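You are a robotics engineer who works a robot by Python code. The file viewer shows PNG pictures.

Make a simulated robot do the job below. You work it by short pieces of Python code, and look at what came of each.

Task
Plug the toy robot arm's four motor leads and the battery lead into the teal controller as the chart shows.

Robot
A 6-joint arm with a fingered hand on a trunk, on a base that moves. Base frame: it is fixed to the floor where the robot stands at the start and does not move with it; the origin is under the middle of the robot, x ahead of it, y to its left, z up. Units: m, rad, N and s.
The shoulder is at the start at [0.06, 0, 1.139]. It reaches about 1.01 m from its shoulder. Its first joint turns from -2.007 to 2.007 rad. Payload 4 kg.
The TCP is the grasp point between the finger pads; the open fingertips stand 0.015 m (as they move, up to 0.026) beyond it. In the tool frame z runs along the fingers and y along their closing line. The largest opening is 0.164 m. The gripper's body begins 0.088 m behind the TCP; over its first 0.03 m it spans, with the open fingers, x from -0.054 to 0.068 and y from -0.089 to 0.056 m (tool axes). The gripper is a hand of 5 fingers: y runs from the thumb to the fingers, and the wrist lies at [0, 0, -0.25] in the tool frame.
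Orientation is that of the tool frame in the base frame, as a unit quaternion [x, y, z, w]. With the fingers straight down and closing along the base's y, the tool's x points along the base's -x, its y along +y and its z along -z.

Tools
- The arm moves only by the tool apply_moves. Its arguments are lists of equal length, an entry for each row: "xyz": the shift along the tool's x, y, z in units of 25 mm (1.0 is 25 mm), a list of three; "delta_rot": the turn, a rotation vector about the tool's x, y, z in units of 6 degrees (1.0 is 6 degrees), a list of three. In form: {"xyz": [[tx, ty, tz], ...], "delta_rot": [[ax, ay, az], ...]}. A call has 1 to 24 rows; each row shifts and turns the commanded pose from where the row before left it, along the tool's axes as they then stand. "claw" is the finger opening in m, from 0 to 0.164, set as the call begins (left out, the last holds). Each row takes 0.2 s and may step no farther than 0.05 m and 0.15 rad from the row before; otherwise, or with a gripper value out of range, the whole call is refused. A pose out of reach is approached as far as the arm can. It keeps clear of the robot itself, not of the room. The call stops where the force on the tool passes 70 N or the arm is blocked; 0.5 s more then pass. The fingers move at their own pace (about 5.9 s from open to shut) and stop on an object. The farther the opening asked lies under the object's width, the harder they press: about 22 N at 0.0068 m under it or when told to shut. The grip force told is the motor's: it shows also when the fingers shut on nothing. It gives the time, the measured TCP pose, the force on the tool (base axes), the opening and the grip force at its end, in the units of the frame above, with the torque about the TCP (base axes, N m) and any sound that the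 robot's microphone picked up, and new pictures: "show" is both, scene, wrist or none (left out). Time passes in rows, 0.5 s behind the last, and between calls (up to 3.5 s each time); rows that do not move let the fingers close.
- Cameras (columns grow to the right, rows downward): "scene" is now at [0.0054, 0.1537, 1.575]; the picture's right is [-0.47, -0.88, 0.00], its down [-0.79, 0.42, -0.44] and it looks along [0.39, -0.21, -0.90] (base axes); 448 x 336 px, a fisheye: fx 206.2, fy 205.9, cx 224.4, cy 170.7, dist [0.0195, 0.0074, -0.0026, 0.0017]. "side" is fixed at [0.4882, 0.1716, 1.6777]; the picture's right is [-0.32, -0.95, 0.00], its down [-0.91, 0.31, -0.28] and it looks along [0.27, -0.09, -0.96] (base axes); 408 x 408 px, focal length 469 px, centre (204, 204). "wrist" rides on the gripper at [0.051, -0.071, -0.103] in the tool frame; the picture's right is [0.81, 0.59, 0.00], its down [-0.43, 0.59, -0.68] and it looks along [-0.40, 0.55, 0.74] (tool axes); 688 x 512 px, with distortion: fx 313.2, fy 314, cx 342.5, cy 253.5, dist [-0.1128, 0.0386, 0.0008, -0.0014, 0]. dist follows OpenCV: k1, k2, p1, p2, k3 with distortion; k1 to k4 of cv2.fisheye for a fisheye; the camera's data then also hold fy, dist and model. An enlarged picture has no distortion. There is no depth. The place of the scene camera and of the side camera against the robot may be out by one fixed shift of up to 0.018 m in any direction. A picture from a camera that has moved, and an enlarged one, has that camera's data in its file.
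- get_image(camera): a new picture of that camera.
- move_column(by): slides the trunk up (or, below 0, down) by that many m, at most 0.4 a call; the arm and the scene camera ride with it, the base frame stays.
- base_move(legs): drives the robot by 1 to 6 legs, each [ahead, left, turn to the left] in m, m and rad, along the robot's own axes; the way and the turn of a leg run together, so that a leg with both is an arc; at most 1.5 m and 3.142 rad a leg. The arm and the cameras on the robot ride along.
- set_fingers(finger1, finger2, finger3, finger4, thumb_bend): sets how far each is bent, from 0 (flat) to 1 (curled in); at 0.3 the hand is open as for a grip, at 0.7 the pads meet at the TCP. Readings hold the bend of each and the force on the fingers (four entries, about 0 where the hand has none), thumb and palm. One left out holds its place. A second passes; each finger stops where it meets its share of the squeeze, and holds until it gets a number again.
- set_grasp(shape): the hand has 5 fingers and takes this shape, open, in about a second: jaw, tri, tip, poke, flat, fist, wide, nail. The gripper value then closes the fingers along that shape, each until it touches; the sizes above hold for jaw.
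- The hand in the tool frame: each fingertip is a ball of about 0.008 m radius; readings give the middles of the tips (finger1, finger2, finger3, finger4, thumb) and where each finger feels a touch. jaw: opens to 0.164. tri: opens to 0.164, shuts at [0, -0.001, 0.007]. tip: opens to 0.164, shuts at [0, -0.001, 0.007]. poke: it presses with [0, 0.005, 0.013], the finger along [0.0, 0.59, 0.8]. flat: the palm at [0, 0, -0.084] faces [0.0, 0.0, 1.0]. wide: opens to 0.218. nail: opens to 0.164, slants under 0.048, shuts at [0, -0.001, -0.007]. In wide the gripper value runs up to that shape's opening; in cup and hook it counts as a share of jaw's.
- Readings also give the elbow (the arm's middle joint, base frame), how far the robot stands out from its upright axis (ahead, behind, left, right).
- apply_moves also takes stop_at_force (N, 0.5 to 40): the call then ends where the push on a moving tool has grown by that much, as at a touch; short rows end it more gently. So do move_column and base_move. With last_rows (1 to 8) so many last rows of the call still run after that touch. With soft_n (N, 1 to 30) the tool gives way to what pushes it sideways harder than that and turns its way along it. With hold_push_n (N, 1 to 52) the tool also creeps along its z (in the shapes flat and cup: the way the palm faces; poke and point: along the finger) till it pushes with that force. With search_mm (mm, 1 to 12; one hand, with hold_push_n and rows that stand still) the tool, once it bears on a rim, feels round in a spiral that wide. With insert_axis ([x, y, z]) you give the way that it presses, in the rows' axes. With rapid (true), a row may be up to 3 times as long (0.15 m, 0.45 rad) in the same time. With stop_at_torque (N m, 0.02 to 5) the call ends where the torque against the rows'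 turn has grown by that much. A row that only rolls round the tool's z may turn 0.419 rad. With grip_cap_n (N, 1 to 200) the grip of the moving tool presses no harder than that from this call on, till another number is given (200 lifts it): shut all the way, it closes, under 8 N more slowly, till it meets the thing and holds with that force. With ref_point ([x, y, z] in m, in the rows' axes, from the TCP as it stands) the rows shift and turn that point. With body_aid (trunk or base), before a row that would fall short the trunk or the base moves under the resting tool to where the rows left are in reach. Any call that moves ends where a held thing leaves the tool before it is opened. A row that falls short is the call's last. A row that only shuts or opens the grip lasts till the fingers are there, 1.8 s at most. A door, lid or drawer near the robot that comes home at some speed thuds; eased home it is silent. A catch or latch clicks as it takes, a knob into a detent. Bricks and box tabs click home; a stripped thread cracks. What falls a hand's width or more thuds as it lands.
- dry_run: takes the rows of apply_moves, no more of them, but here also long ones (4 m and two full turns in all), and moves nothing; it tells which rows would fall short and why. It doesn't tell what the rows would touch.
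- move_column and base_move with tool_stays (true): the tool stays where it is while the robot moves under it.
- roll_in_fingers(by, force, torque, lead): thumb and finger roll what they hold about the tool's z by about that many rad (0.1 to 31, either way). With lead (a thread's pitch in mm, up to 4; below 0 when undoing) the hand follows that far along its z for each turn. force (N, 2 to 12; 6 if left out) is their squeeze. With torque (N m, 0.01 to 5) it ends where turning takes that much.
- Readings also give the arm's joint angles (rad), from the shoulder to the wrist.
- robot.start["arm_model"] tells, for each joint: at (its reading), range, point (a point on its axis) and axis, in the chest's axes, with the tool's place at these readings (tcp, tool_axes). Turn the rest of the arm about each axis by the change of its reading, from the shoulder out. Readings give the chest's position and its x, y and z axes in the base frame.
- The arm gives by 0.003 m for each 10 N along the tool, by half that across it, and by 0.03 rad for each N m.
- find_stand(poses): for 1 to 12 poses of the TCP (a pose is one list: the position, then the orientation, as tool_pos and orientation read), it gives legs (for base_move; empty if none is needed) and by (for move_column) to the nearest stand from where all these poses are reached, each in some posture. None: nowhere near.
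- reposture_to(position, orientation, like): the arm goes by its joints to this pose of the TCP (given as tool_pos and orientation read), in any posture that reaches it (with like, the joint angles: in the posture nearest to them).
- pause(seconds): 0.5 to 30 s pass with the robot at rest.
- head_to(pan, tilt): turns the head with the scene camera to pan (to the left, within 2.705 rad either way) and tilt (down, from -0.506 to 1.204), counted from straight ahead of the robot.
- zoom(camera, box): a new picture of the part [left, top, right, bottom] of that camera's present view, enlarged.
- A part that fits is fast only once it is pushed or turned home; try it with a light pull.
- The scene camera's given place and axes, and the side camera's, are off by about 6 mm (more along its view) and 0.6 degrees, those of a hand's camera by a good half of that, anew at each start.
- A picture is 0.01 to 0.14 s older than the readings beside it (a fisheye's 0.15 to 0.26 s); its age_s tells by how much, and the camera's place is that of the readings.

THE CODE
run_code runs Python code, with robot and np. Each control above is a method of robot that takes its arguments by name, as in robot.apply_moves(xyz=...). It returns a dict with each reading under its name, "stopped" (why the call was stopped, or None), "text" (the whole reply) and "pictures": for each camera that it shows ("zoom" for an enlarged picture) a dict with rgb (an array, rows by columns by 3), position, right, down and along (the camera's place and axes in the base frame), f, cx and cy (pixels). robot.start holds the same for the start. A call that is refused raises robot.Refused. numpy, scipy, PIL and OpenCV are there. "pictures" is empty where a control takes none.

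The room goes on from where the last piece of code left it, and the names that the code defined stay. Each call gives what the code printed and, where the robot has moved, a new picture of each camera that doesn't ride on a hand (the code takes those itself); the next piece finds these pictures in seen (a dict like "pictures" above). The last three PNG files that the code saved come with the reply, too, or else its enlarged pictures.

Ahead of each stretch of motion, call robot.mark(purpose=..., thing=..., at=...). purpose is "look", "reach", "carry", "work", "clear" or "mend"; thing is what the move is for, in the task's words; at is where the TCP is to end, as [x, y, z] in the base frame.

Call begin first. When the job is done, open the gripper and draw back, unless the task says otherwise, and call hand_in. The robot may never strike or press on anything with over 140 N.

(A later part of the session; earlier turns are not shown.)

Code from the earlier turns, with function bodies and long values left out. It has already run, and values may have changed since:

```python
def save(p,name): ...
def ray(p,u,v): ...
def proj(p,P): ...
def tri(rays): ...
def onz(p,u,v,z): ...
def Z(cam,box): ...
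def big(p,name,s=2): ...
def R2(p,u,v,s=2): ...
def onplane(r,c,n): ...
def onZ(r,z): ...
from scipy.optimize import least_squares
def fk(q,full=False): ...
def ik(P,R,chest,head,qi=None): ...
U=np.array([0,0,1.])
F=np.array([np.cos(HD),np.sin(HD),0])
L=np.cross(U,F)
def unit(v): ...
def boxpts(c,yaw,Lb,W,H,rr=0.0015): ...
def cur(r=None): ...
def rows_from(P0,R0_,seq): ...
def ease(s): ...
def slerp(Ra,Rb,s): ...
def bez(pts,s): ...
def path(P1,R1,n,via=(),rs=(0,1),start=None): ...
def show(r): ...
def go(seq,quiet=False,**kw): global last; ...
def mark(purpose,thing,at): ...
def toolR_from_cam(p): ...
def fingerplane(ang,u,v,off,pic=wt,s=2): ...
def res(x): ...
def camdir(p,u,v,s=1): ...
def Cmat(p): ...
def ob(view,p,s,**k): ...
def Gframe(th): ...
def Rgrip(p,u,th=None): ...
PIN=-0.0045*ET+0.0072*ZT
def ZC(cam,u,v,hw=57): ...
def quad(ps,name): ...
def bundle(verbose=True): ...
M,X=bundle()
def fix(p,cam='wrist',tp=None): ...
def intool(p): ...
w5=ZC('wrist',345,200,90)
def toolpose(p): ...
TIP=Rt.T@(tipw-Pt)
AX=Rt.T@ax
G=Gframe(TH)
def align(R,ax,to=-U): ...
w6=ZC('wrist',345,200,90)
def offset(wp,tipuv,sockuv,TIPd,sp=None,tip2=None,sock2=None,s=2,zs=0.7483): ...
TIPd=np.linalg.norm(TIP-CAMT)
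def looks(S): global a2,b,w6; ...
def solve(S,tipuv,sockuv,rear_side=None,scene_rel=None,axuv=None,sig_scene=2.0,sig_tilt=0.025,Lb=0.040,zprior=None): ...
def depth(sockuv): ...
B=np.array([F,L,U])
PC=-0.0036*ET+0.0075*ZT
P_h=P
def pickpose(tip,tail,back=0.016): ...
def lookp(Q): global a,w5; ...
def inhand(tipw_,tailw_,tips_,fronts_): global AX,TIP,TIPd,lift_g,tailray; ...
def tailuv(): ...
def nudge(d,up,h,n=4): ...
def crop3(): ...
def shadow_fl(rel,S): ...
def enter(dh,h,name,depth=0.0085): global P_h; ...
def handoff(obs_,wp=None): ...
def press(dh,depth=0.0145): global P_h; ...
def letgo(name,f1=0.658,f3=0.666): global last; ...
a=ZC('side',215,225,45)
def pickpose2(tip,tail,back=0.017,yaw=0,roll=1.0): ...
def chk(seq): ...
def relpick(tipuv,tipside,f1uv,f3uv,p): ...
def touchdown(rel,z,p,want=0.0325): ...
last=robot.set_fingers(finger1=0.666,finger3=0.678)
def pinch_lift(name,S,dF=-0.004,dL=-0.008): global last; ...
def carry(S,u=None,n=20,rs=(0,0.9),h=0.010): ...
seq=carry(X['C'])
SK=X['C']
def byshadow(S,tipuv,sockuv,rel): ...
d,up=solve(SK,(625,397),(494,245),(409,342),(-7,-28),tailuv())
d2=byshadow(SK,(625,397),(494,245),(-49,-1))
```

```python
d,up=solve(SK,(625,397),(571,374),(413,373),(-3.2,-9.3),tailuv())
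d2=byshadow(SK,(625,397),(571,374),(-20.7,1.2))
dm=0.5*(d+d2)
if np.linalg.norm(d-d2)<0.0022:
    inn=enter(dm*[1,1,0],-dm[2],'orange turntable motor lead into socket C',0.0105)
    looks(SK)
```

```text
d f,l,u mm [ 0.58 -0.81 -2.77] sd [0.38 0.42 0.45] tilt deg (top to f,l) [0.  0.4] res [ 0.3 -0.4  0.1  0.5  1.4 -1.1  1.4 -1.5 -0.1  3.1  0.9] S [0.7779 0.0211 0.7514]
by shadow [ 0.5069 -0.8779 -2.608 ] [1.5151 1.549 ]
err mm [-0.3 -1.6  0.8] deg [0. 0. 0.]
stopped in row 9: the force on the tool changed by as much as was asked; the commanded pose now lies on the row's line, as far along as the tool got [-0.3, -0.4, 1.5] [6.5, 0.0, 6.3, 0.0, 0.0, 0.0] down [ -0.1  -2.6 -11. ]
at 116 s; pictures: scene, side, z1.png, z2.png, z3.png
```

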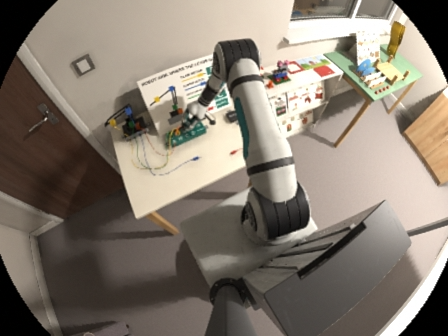

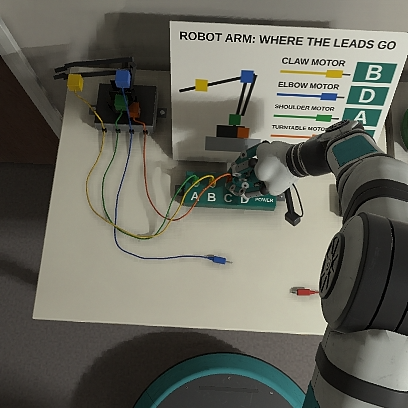

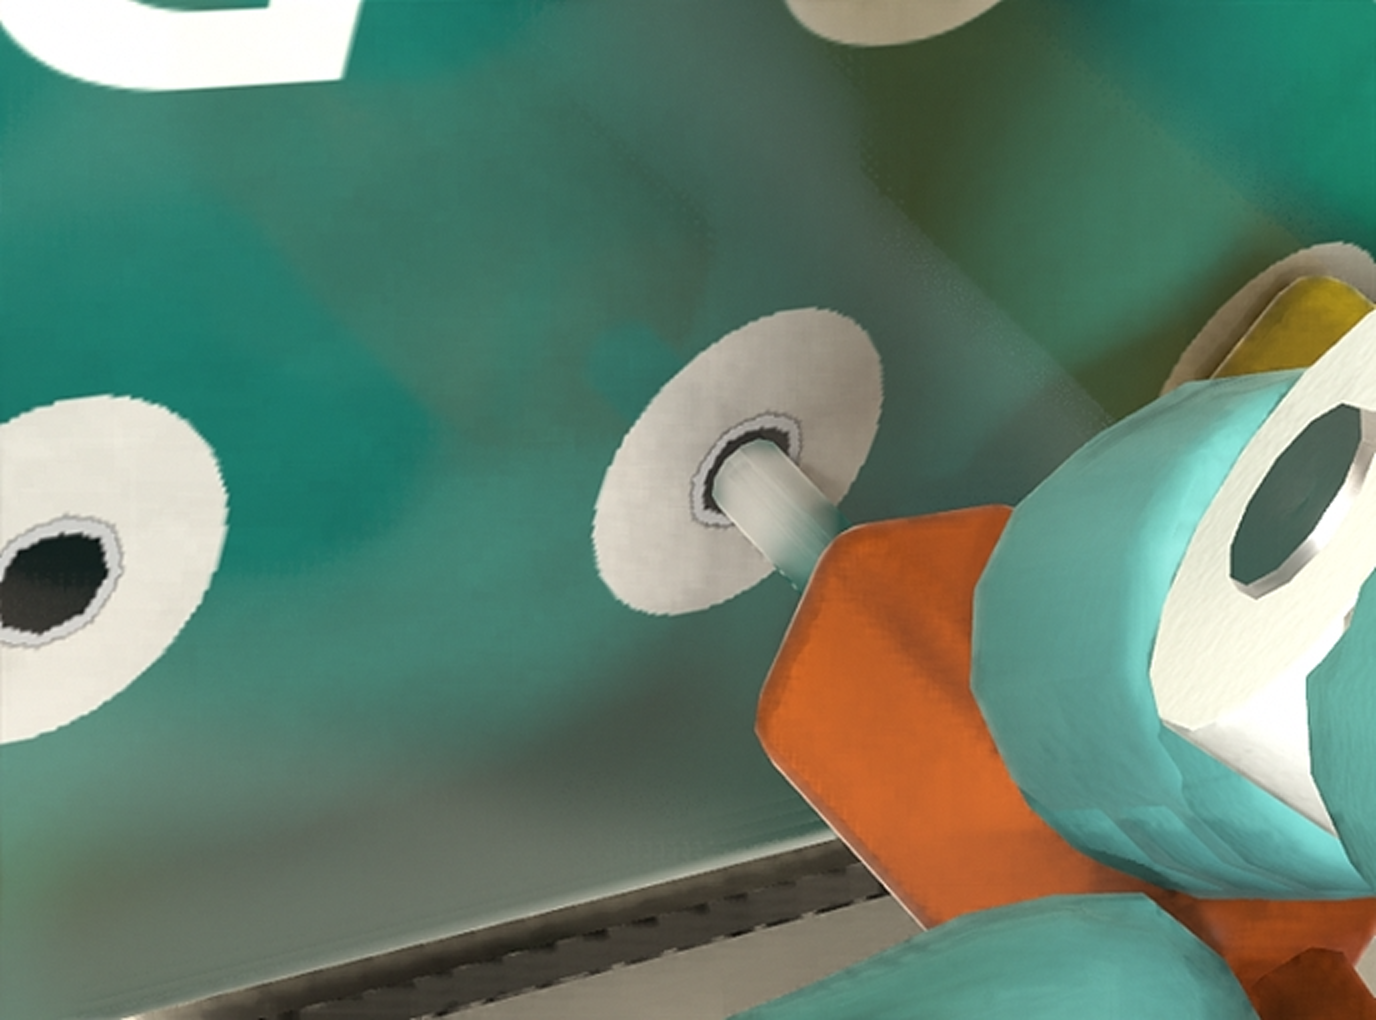

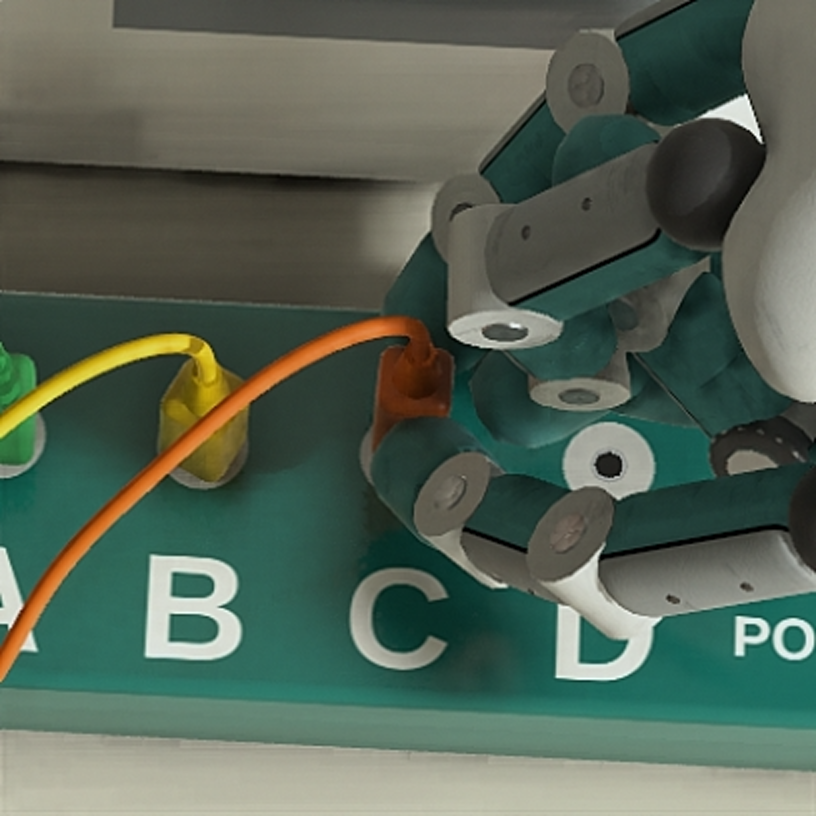

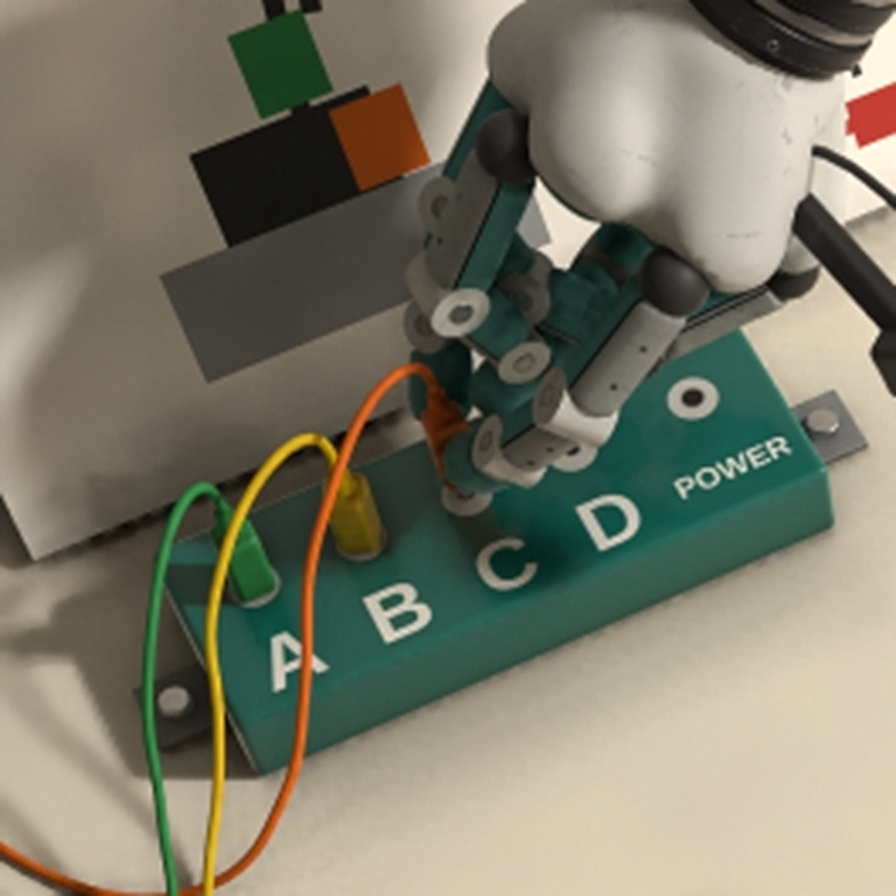

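```python
P,R=cur()
go([(P-z*U+0.08*z*L,R) for z in (0.0012,0.0024,0.0036)],quiet=True);print(last['stopped'],last['force'],last['finger forces'],np.array(last['fingertips'])[[0,2]]@G)
looks(SK)
```

```text
err mm [-0.5  0.1  0.9] deg [0. 0. 0.]
None [-0.5, 0.3, 4.0] [6.8, 0.0, 6.6, 0.0, 0.1, 0.0] [[ 0.0019 -0.0115 -0.0131]
 [ 0.0025 -0.0109  0.0108]]
at 117 s; pictures: scene, side, z1.png, z2.png, z3.png
```

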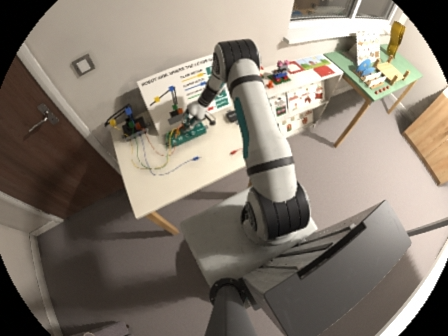

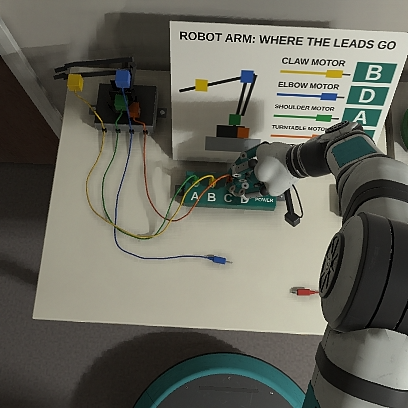

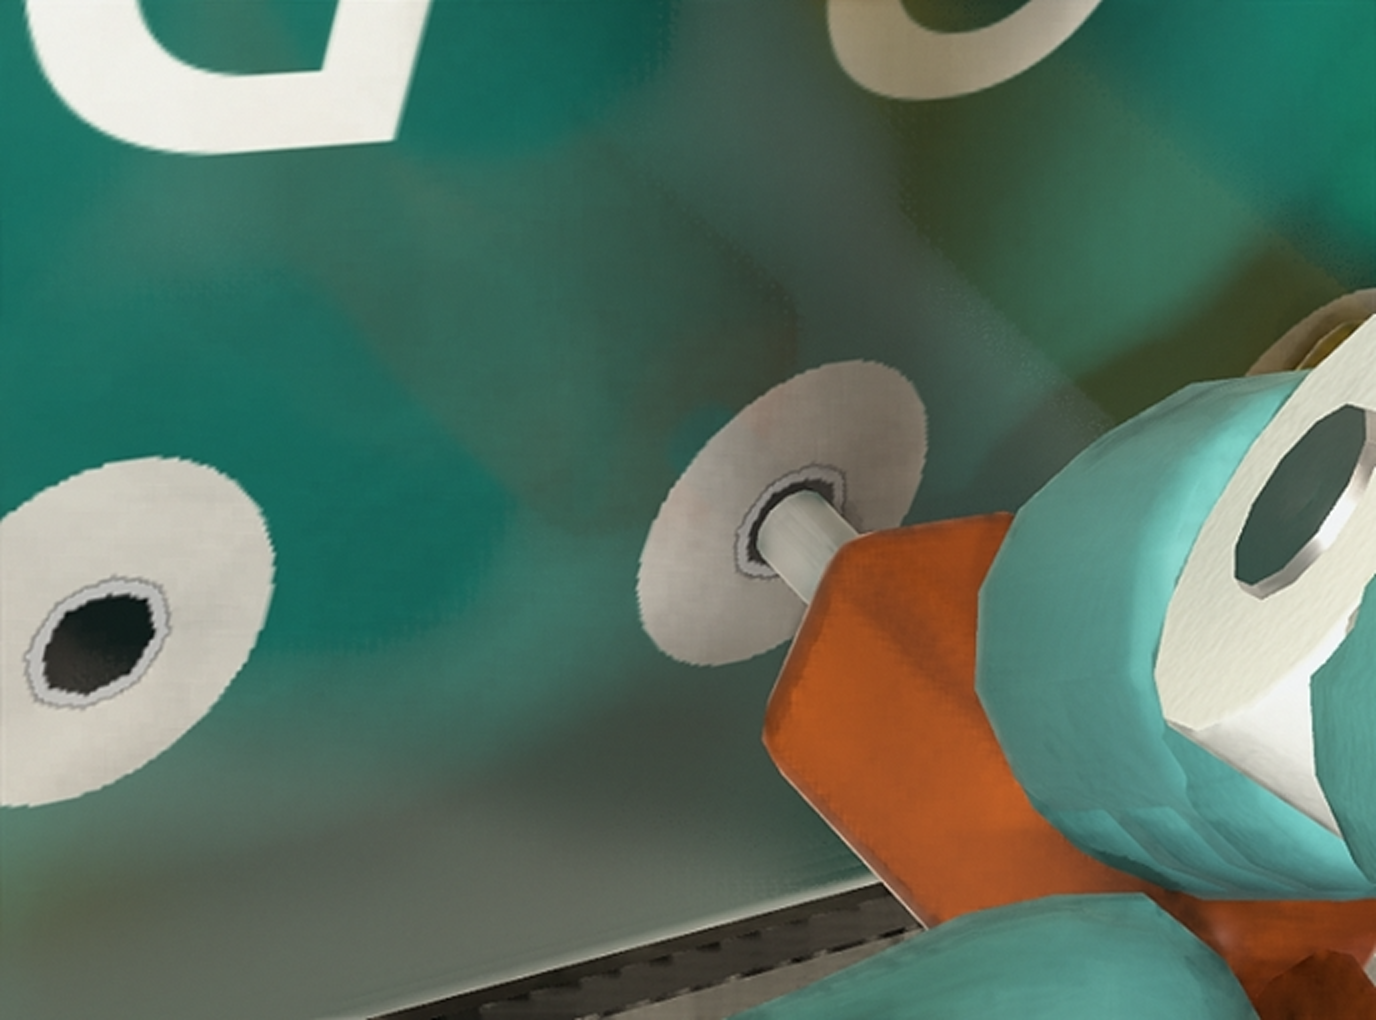

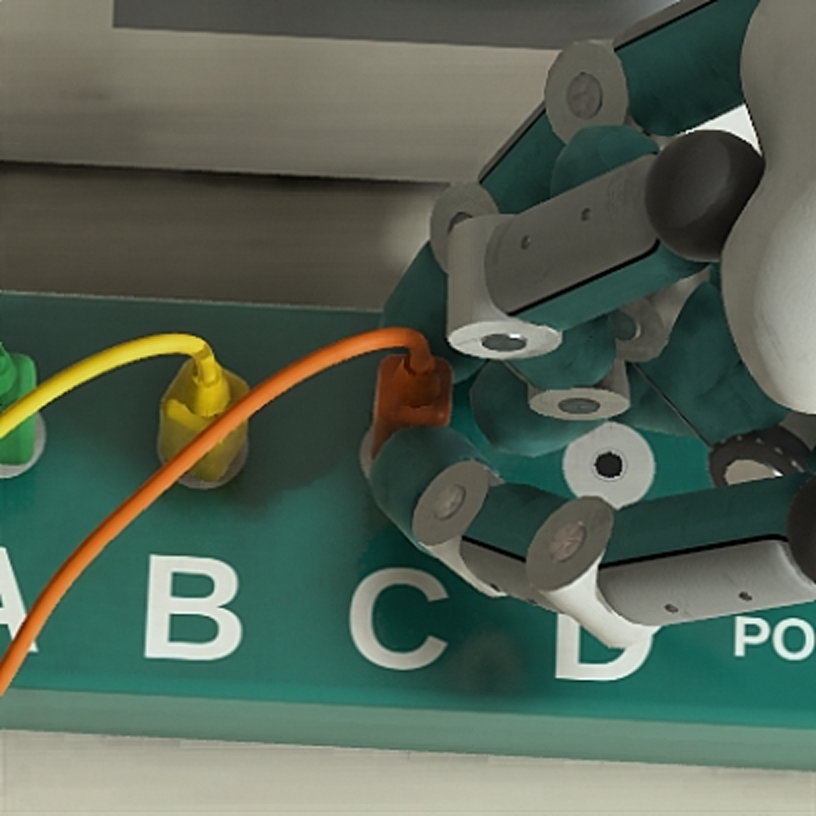

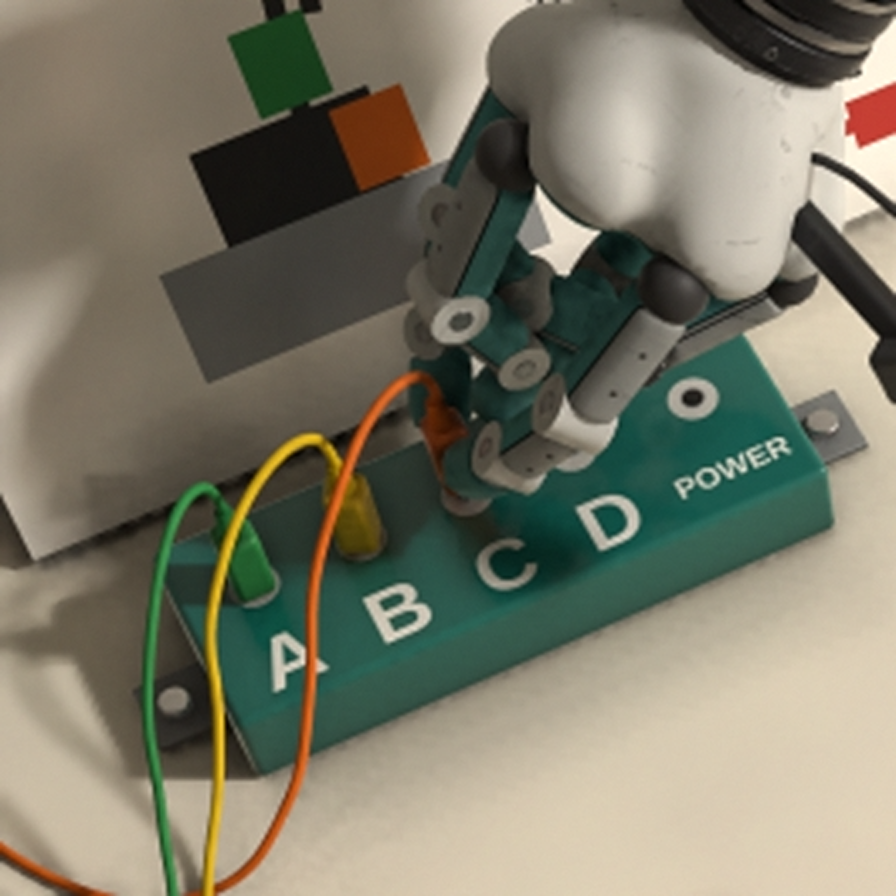

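```python
def shoulders(obs_,k,hh=0.041,tgt=(-0.0006,-0.0005)):
    global last
    Pt,Rt=toolpose(w6);dl=handoff(obs_);off=B@(Pt+dl+Rt@PC-X[k])+np.array([0,0.0005,-0.001]);print(B@dl*1000,off*1000)
    last=robot.set_fingers(finger1=0.655,finger3=0.655);print(last['force'],last['finger forces'])
    P,R=cur();mv=(np.array([*tgt,hh])-off)@B;print(B@mv*1000)
    go(path(P+mv,R,4,via=[P+0.7*mv[2]*U]),quiet=True)
    last=robot.set_fingers(finger1=0.695,finger3=0.695);print(last['force'],last['finger forces'],np.array(last['fingertips'])[[0,2]]@G)
    looks(X[k])
shoulders({'C':(790,521),'D':(98,642)},'C')
```

```text
[ 1.0569 -2.5299 -0.6218] [ 1.2744 -7.8543 23.2548]
[0.7, 0.3, -0.7] [0.1, 0.1, 0.1, 0.0, 0.1, 0.0]
[-1.8744  7.3543 17.7452]
err mm [-0.1 -1.7  0.7] deg [-0.33 -0.09 -0.02]
[0.3, 0.5, -0.6] [0.1, 0.0, 0.3, 0.0, 0.0, 0.0] [[ 0.0026 -0.0074 -0.0107]
 [ 0.003  -0.0061  0.0109]]
at 120 s; pictures: scene, side, z1.png, z2.png, z3.png
```

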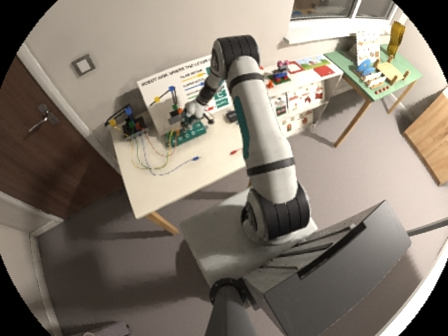

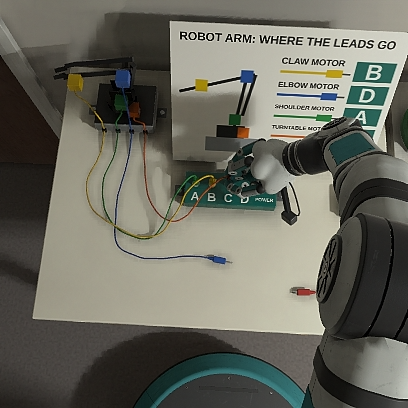

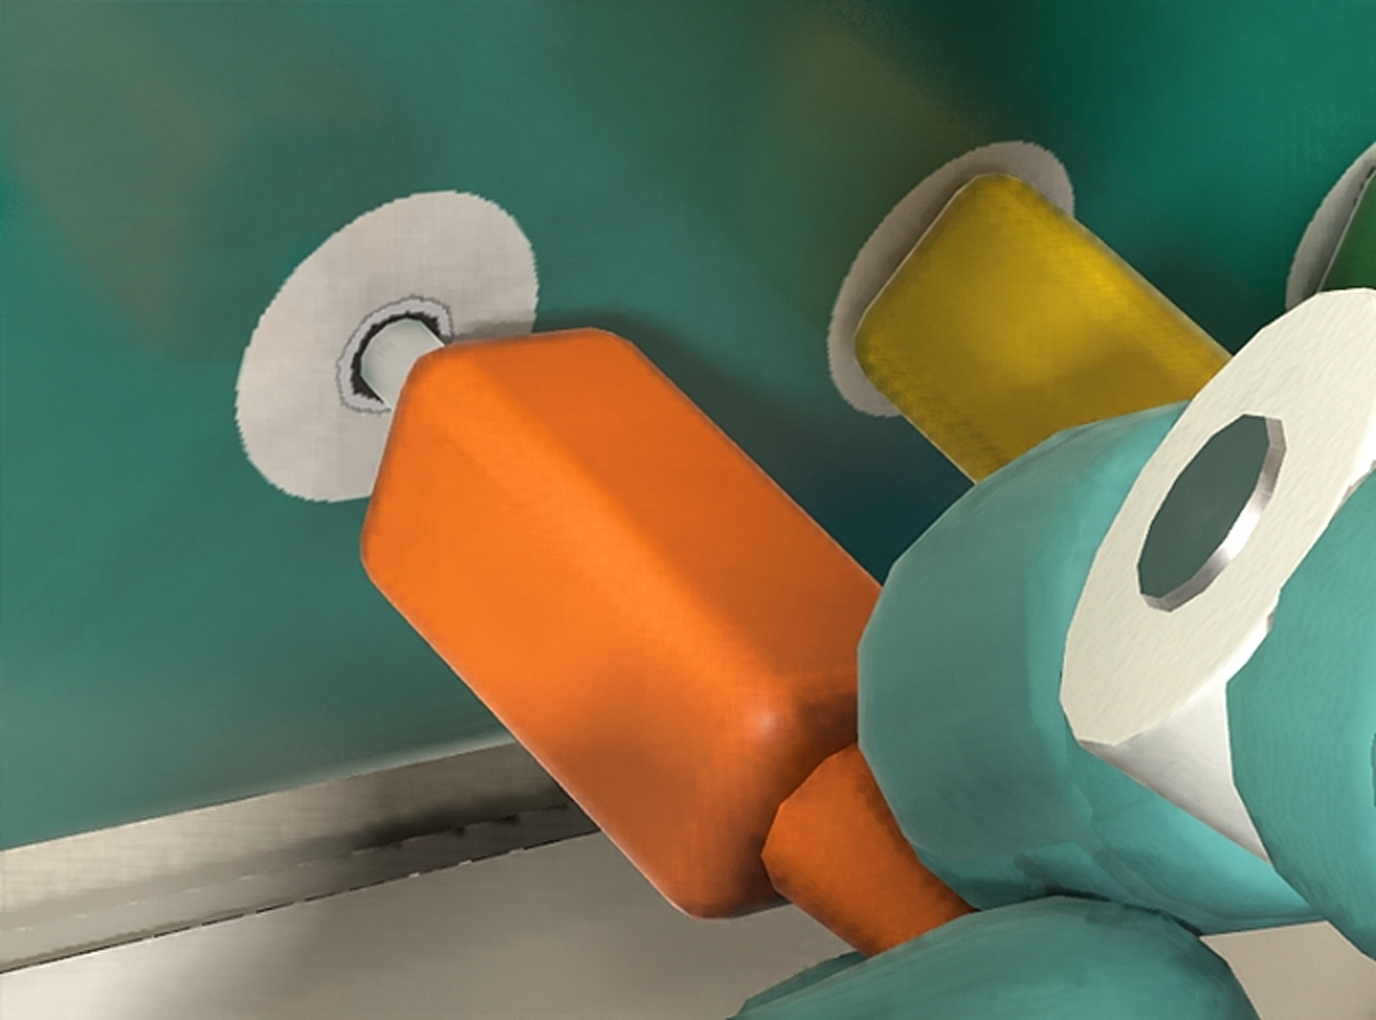

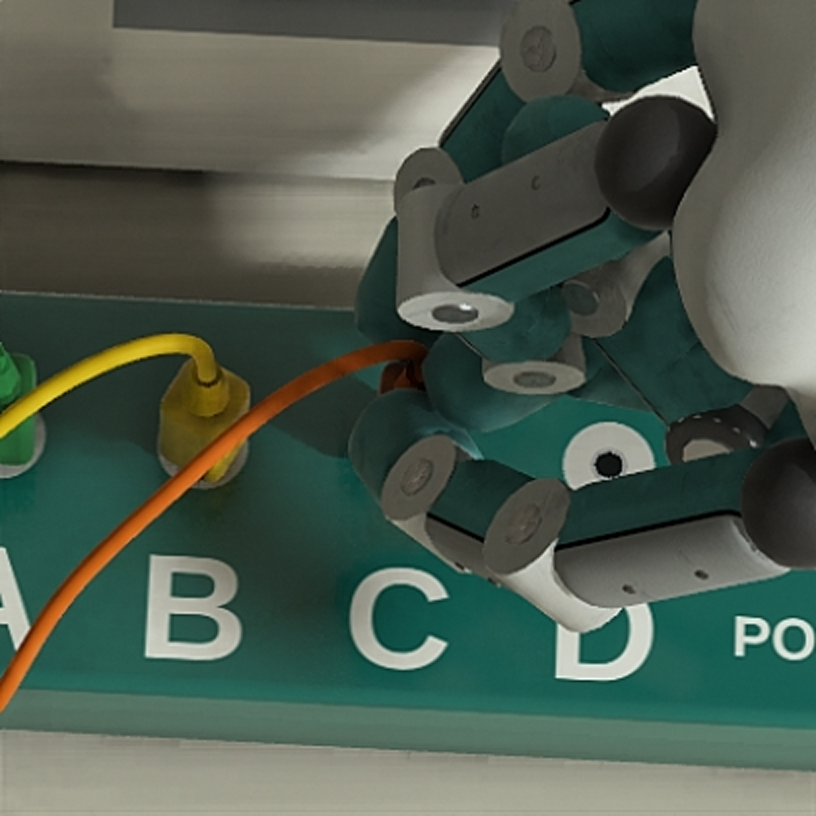

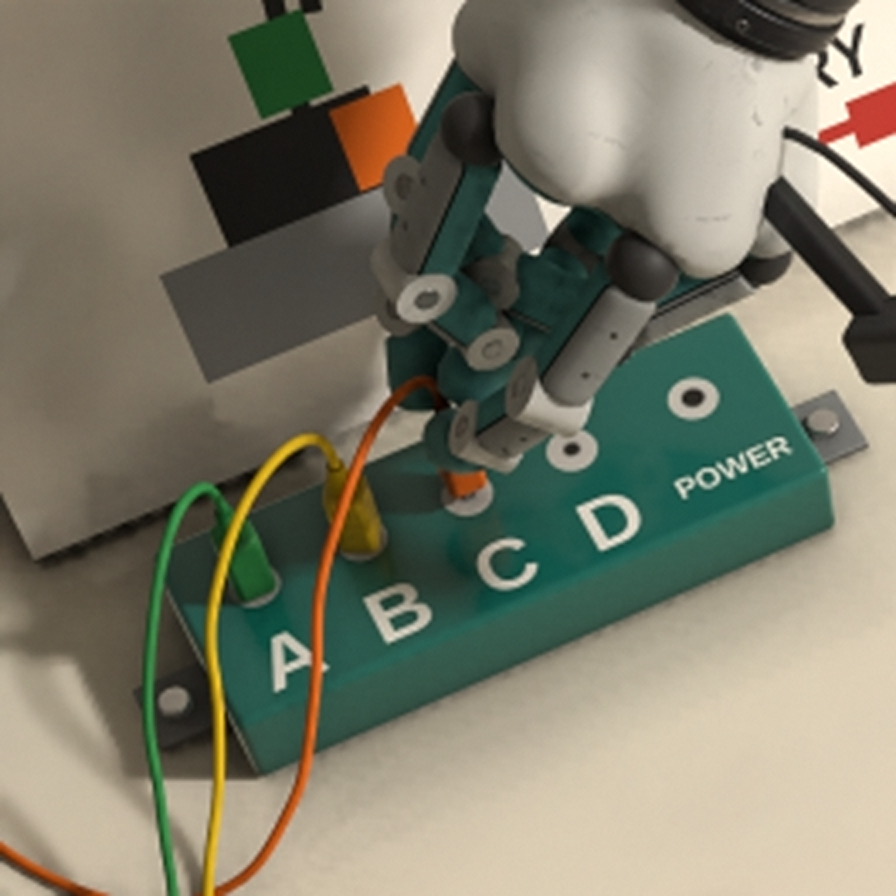

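```python
def press(dh,depth=0.015,n=9):
    global P_h
    P,R=cur();P_h=P
    go([(P-z*U+dh*min(1,0.5+z*400),R) for z in np.linspace(0.0005,depth,n)],stop_at_force=24)
    print('down',(cur()[0]-P_h)*1000)
press(-0.0012*L,0.0153)
looks(SK)
```

```text
clock: 122.5
tool_pos: [0.7754, 0.0123, 0.7832]
orientation: [0.45, 0.82, 0.352, -0.031]
force: [0.7, 1.0, 12.9]
wrist_torque: [0.09, -0.02, -0.04]
gripper_width: 0.0521
gripper_force: 7.1
bend: [0.67, 0.91, 0.68, 0.81, 1.0]
finger forces: [7.0, 0.0, 7.3, 0.0, 0.1, 0.0]
fingertips: [[0.0127, -0.0031, 0.008], [-0.0069, -0.0111, -0.0312], [-0.005, 0.0083, 0.0085], [0.0075, 0.0013, -0.0106], [-0.0001, 0.0307, -0.0486]]
touch: [[0.0069, -0.0023, 0.0107], -, [-0.0035, 0.0054, 0.0108], -, -]
joint angles: [0.22, 1.058, 0.0, 1.466, 0.876, 1.005, -1.817]
joints allow a turn about the tool's z of: [4.712, -1.047]
heard: snap
err mm [ 1.  -0.6  5.1] deg [ 0.13 -0.01 -0.15]
down [  0.6  -1.7 -10.2]
at 123 s; pictures: scene, side, z1.png, z2.png, z3.png
```

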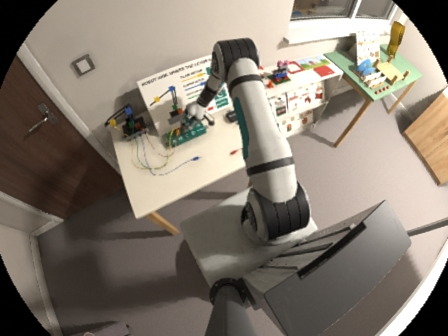

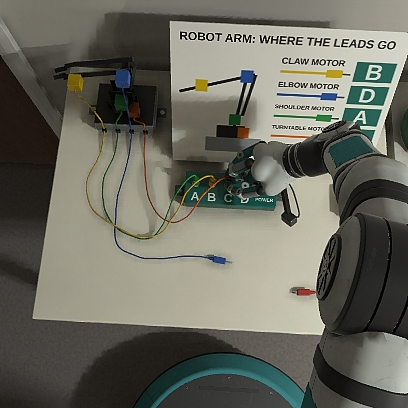

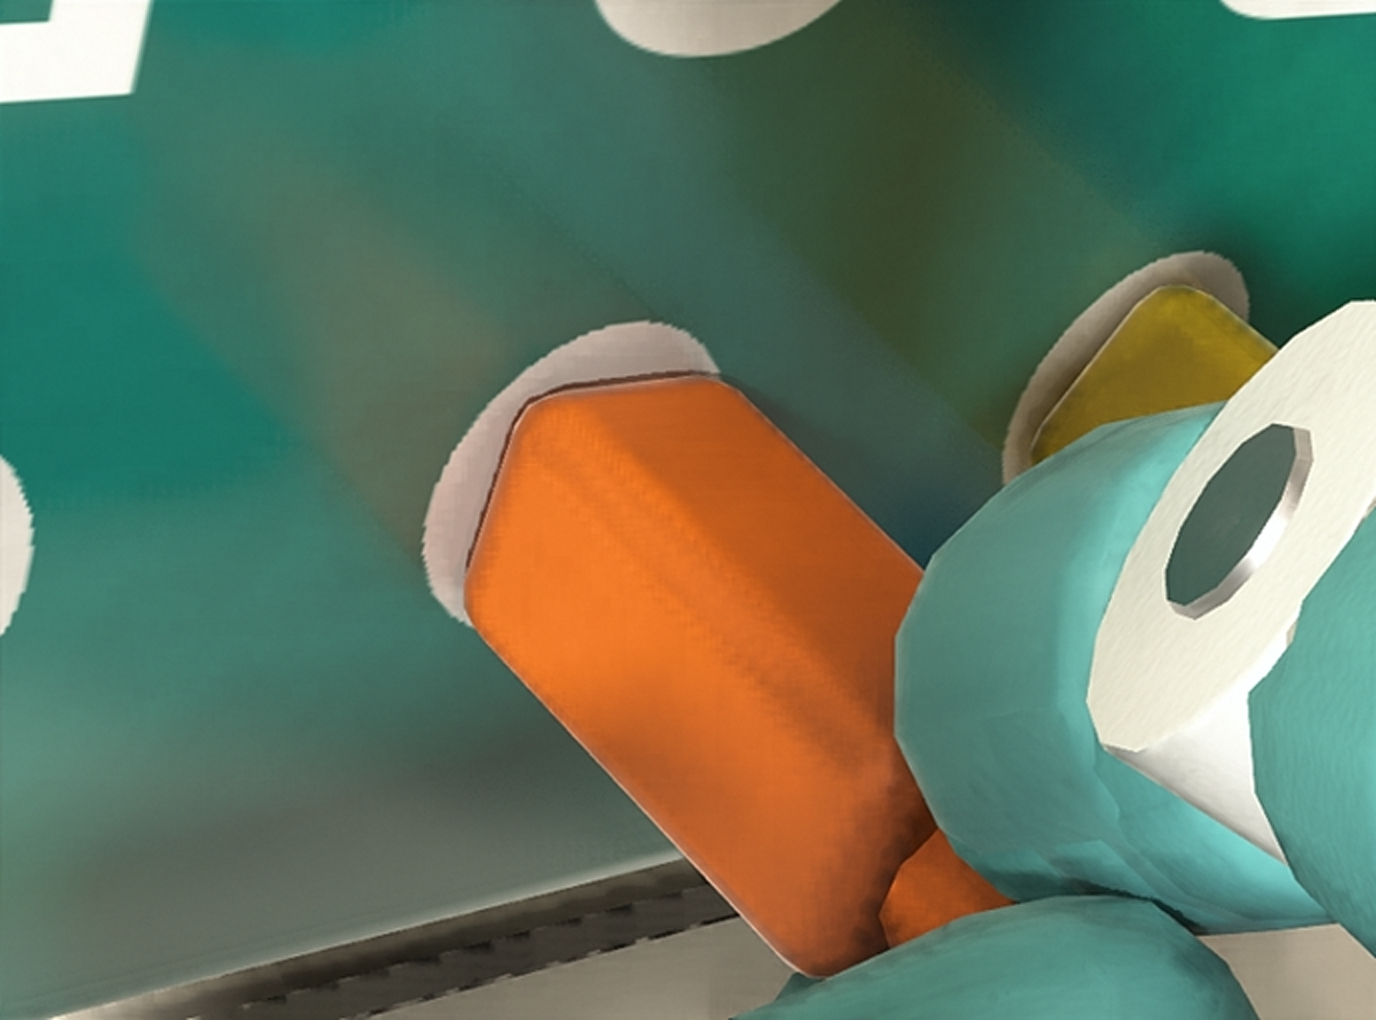

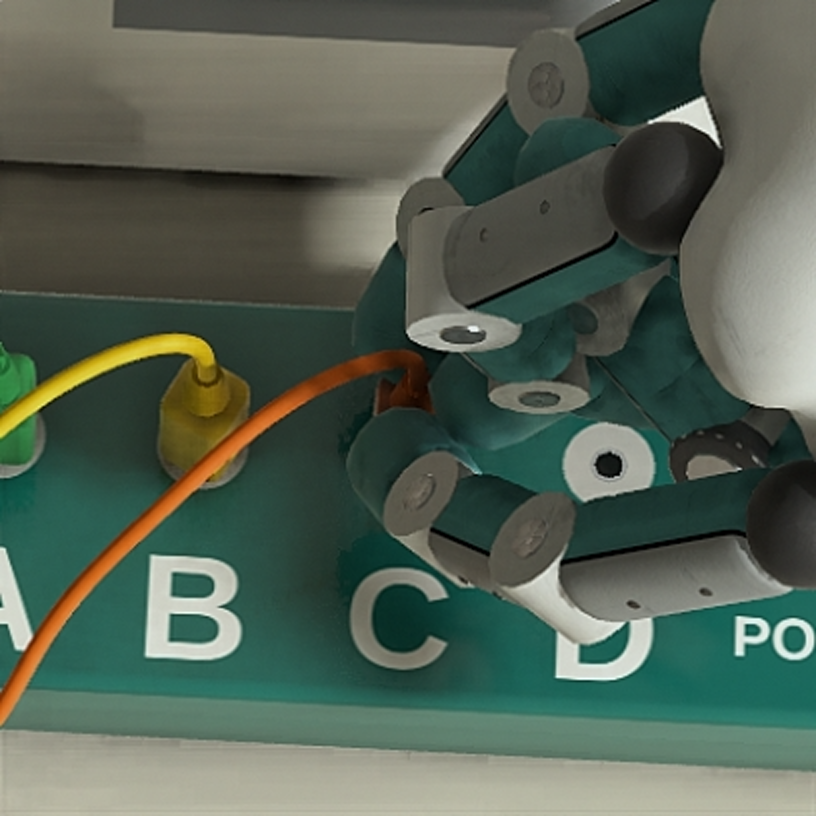

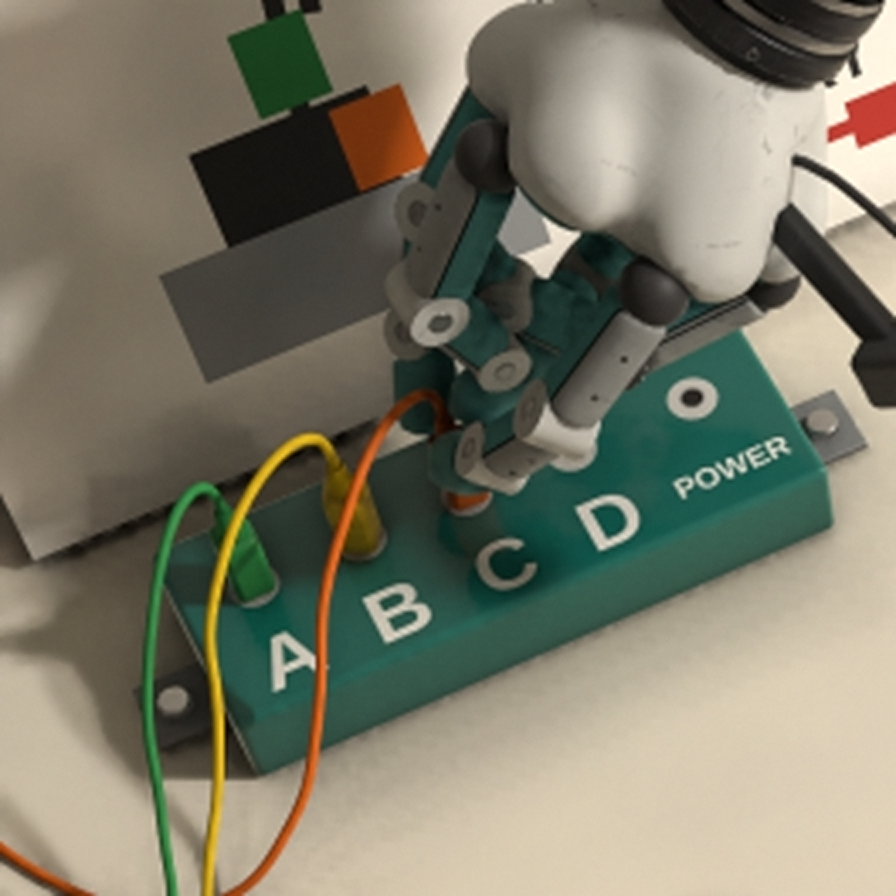

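```python
letgo('orange turntable motor lead',0.665,0.672)
Pk,Rk,pk=pickpose2(X['btip2'],X['btail2'],yaw=0.5,roll=1.5)
P,R=cur();Ph=Pk+0.016*U-0.002*pk-0.0008*F
seq=path(Ph,Rk,22,via=[P+0.025*U-0.06*L,P+0.04*U-0.05*L-0.11*F,Ph+0.045*U-0.015*L],rs=(0.12,0.97))
chk(seq);print(np.array([B@(p+r_@PIN) for p,r_ in seq])[1::3])
mark('reach','blue elbow motor lead',Pk)
go(seq)
lookp(X['btail2']+0.02*pk)
Pt,Rt=toolpose(w5);print(proj(fix(a,'side'),Pt+np.array(last['fingertips'])[[0,2]]@Rt.T)*2)
```

```text
err mm [ 0.2  2.3 -5. ] deg [-0.21  0.15  0.24]
[-0.7, -0.2, -0.6] [0.0, 0.1, 0.1, 0.0, 0.0, 0.1]
[0.4, 0.2, 0.6] [0.0, 0.1, 0.1, 0.0, 0.0, 0.1] [[ 0.0012 -0.008  -0.0147]
 [ 0.0011 -0.0068  0.013 ]]
every row is in reach max rot 0.12764655744674705 max step 0.017405187541017515
[[0.7134 0.3077 0.7862]
 [0.7051 0.2891 0.7948]
 [0.6737 0.2749 0.8032]
 [0.6252 0.281  0.8018]
 [0.5847 0.3025 0.7866]
 [0.566  0.3219 0.7646]
 [0.5621 0.3301 0.7481]]
clock: 129.7
tool_pos: [0.6458, 0.0976, 0.7512]
orientation: [0.499, 0.773, -0.391, 0.009]
force: [0.4, -0.1, 0.6]
wrist_torque: [0.01, 0.0, 0.01]
gripper_width: 0.0523
gripper_force: 0.1
bend: [0.66, 0.91, 0.67, 0.81, 1.0]
finger forces: [0.1, 0.0, 0.1, 0.0, 0.0, 0.0]
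fingertips: [[0.0148, -0.0047, 0.0064], [-0.0081, -0.0115, -0.0313], [-0.0081, 0.011, 0.0055], [0.0075, 0.0013, -0.0106], [0.0002, 0.0312, -0.0485]]
joint angles: [-0.483, 1.038, 0.0, 1.702, -0.714, 1.077, 0.234]
joints allow a turn about the tool's z of: [2.793, -3.142]
err mm [-0.6 -0.7 -1.5] deg [-0.13 -0.13 -0.1 ]
[[373.1245 470.2476]
 [401.7722 311.3736]]
at 130 s; pictures: scene, side, z1.png, z2.png
```

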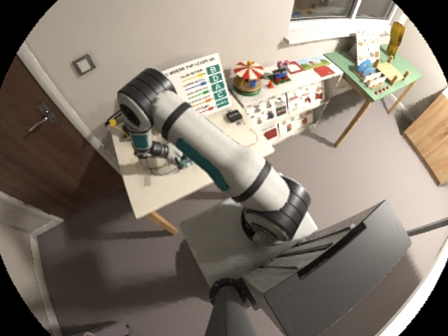

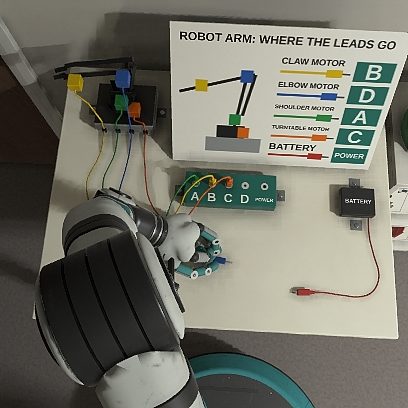

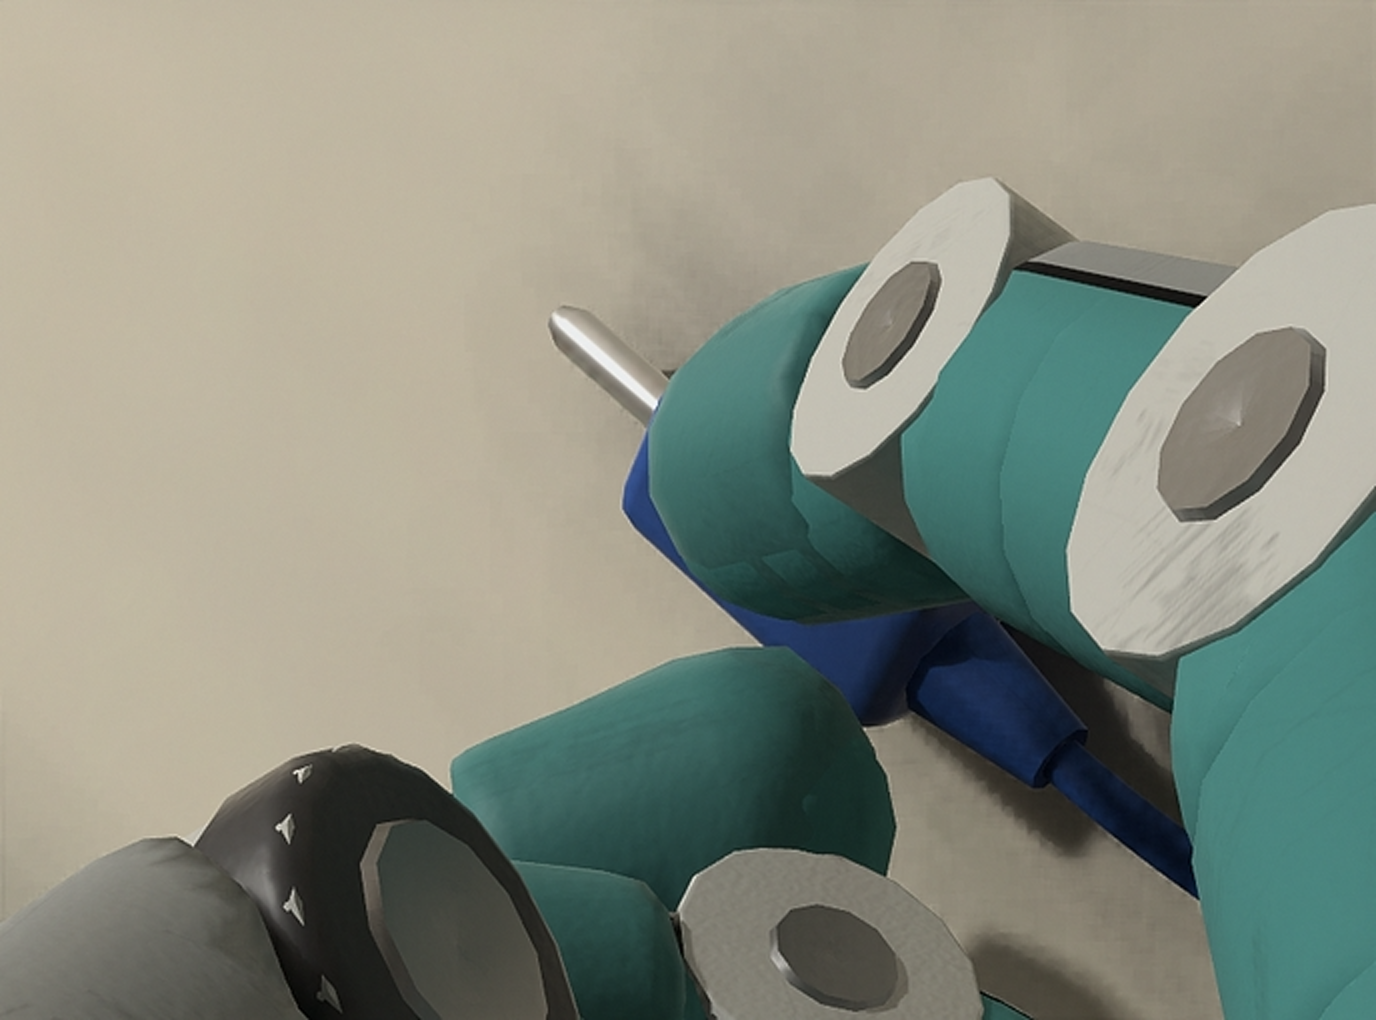

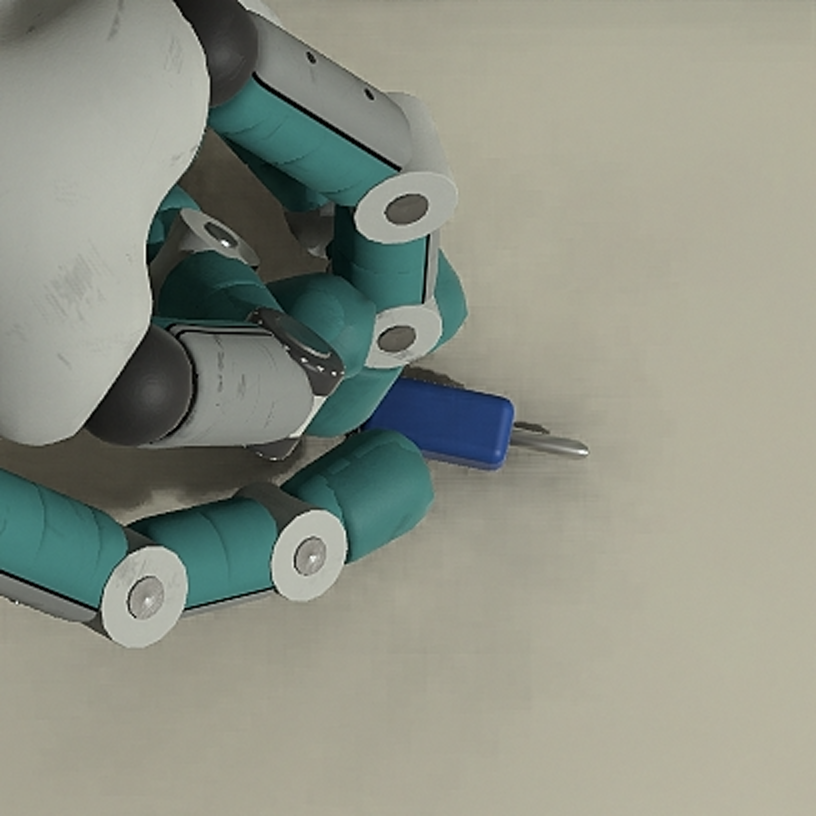

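```python
rel,z=relpick((556,313),(589,452),(386,478),(419,306),pk)
touchdown(rel,z,pk)
```

```text
side [ 33.753   -0.4936 -19.098 ] wrist [ 35.9967  -0.4741 -19.098 ] tool z 0.7512583166877
dh [-1.6269 -1.7964  0.    ] h 14.058316687700078
clock: 132.6
tool_pos: [0.6466, 0.0961, 0.7375]
orientation: [0.499, 0.773, -0.391, 0.009]
force: [0.3, 0.0, 3.2]
wrist_torque: [-0.02, 0.05, -0.02]
gripper_width: 0.051
gripper_force: 1.9
bend: [0.66, 0.91, 0.67, 0.81, 1.0]
finger forces: [2.2, 0.0, 1.2, 0.0, 0.0, 0.0]
fingertips: [[0.0156, -0.0044, 0.0066], [-0.007, -0.013, -0.0312], [-0.0085, 0.0118, 0.0064], [0.0075, 0.0013, -0.0106], [0.0003, 0.0304, -0.048]]
touch: [[0.0146, 0.0011, 0.0155], -, [-0.0042, 0.0129, 0.0164], -, -]
joint angles: [-0.48, 1.073, 0.0, 1.682, -0.723, 1.065, 0.244]
joints allow a turn about the tool's z of: [2.618, -3.142]
stopped in row 12: the force on the tool changed by as much as was asked; the commanded pose now lies on the row's line, as far along as the tool got
err mm [2.4 0.3 3.6] deg [0. 0. 0.]
[[ 0.0009 -0.0086 -0.0152]
 [ 0.0014 -0.0077  0.0138]]
at 133 s; pictures: scene, side, z1.png, z2.png
```

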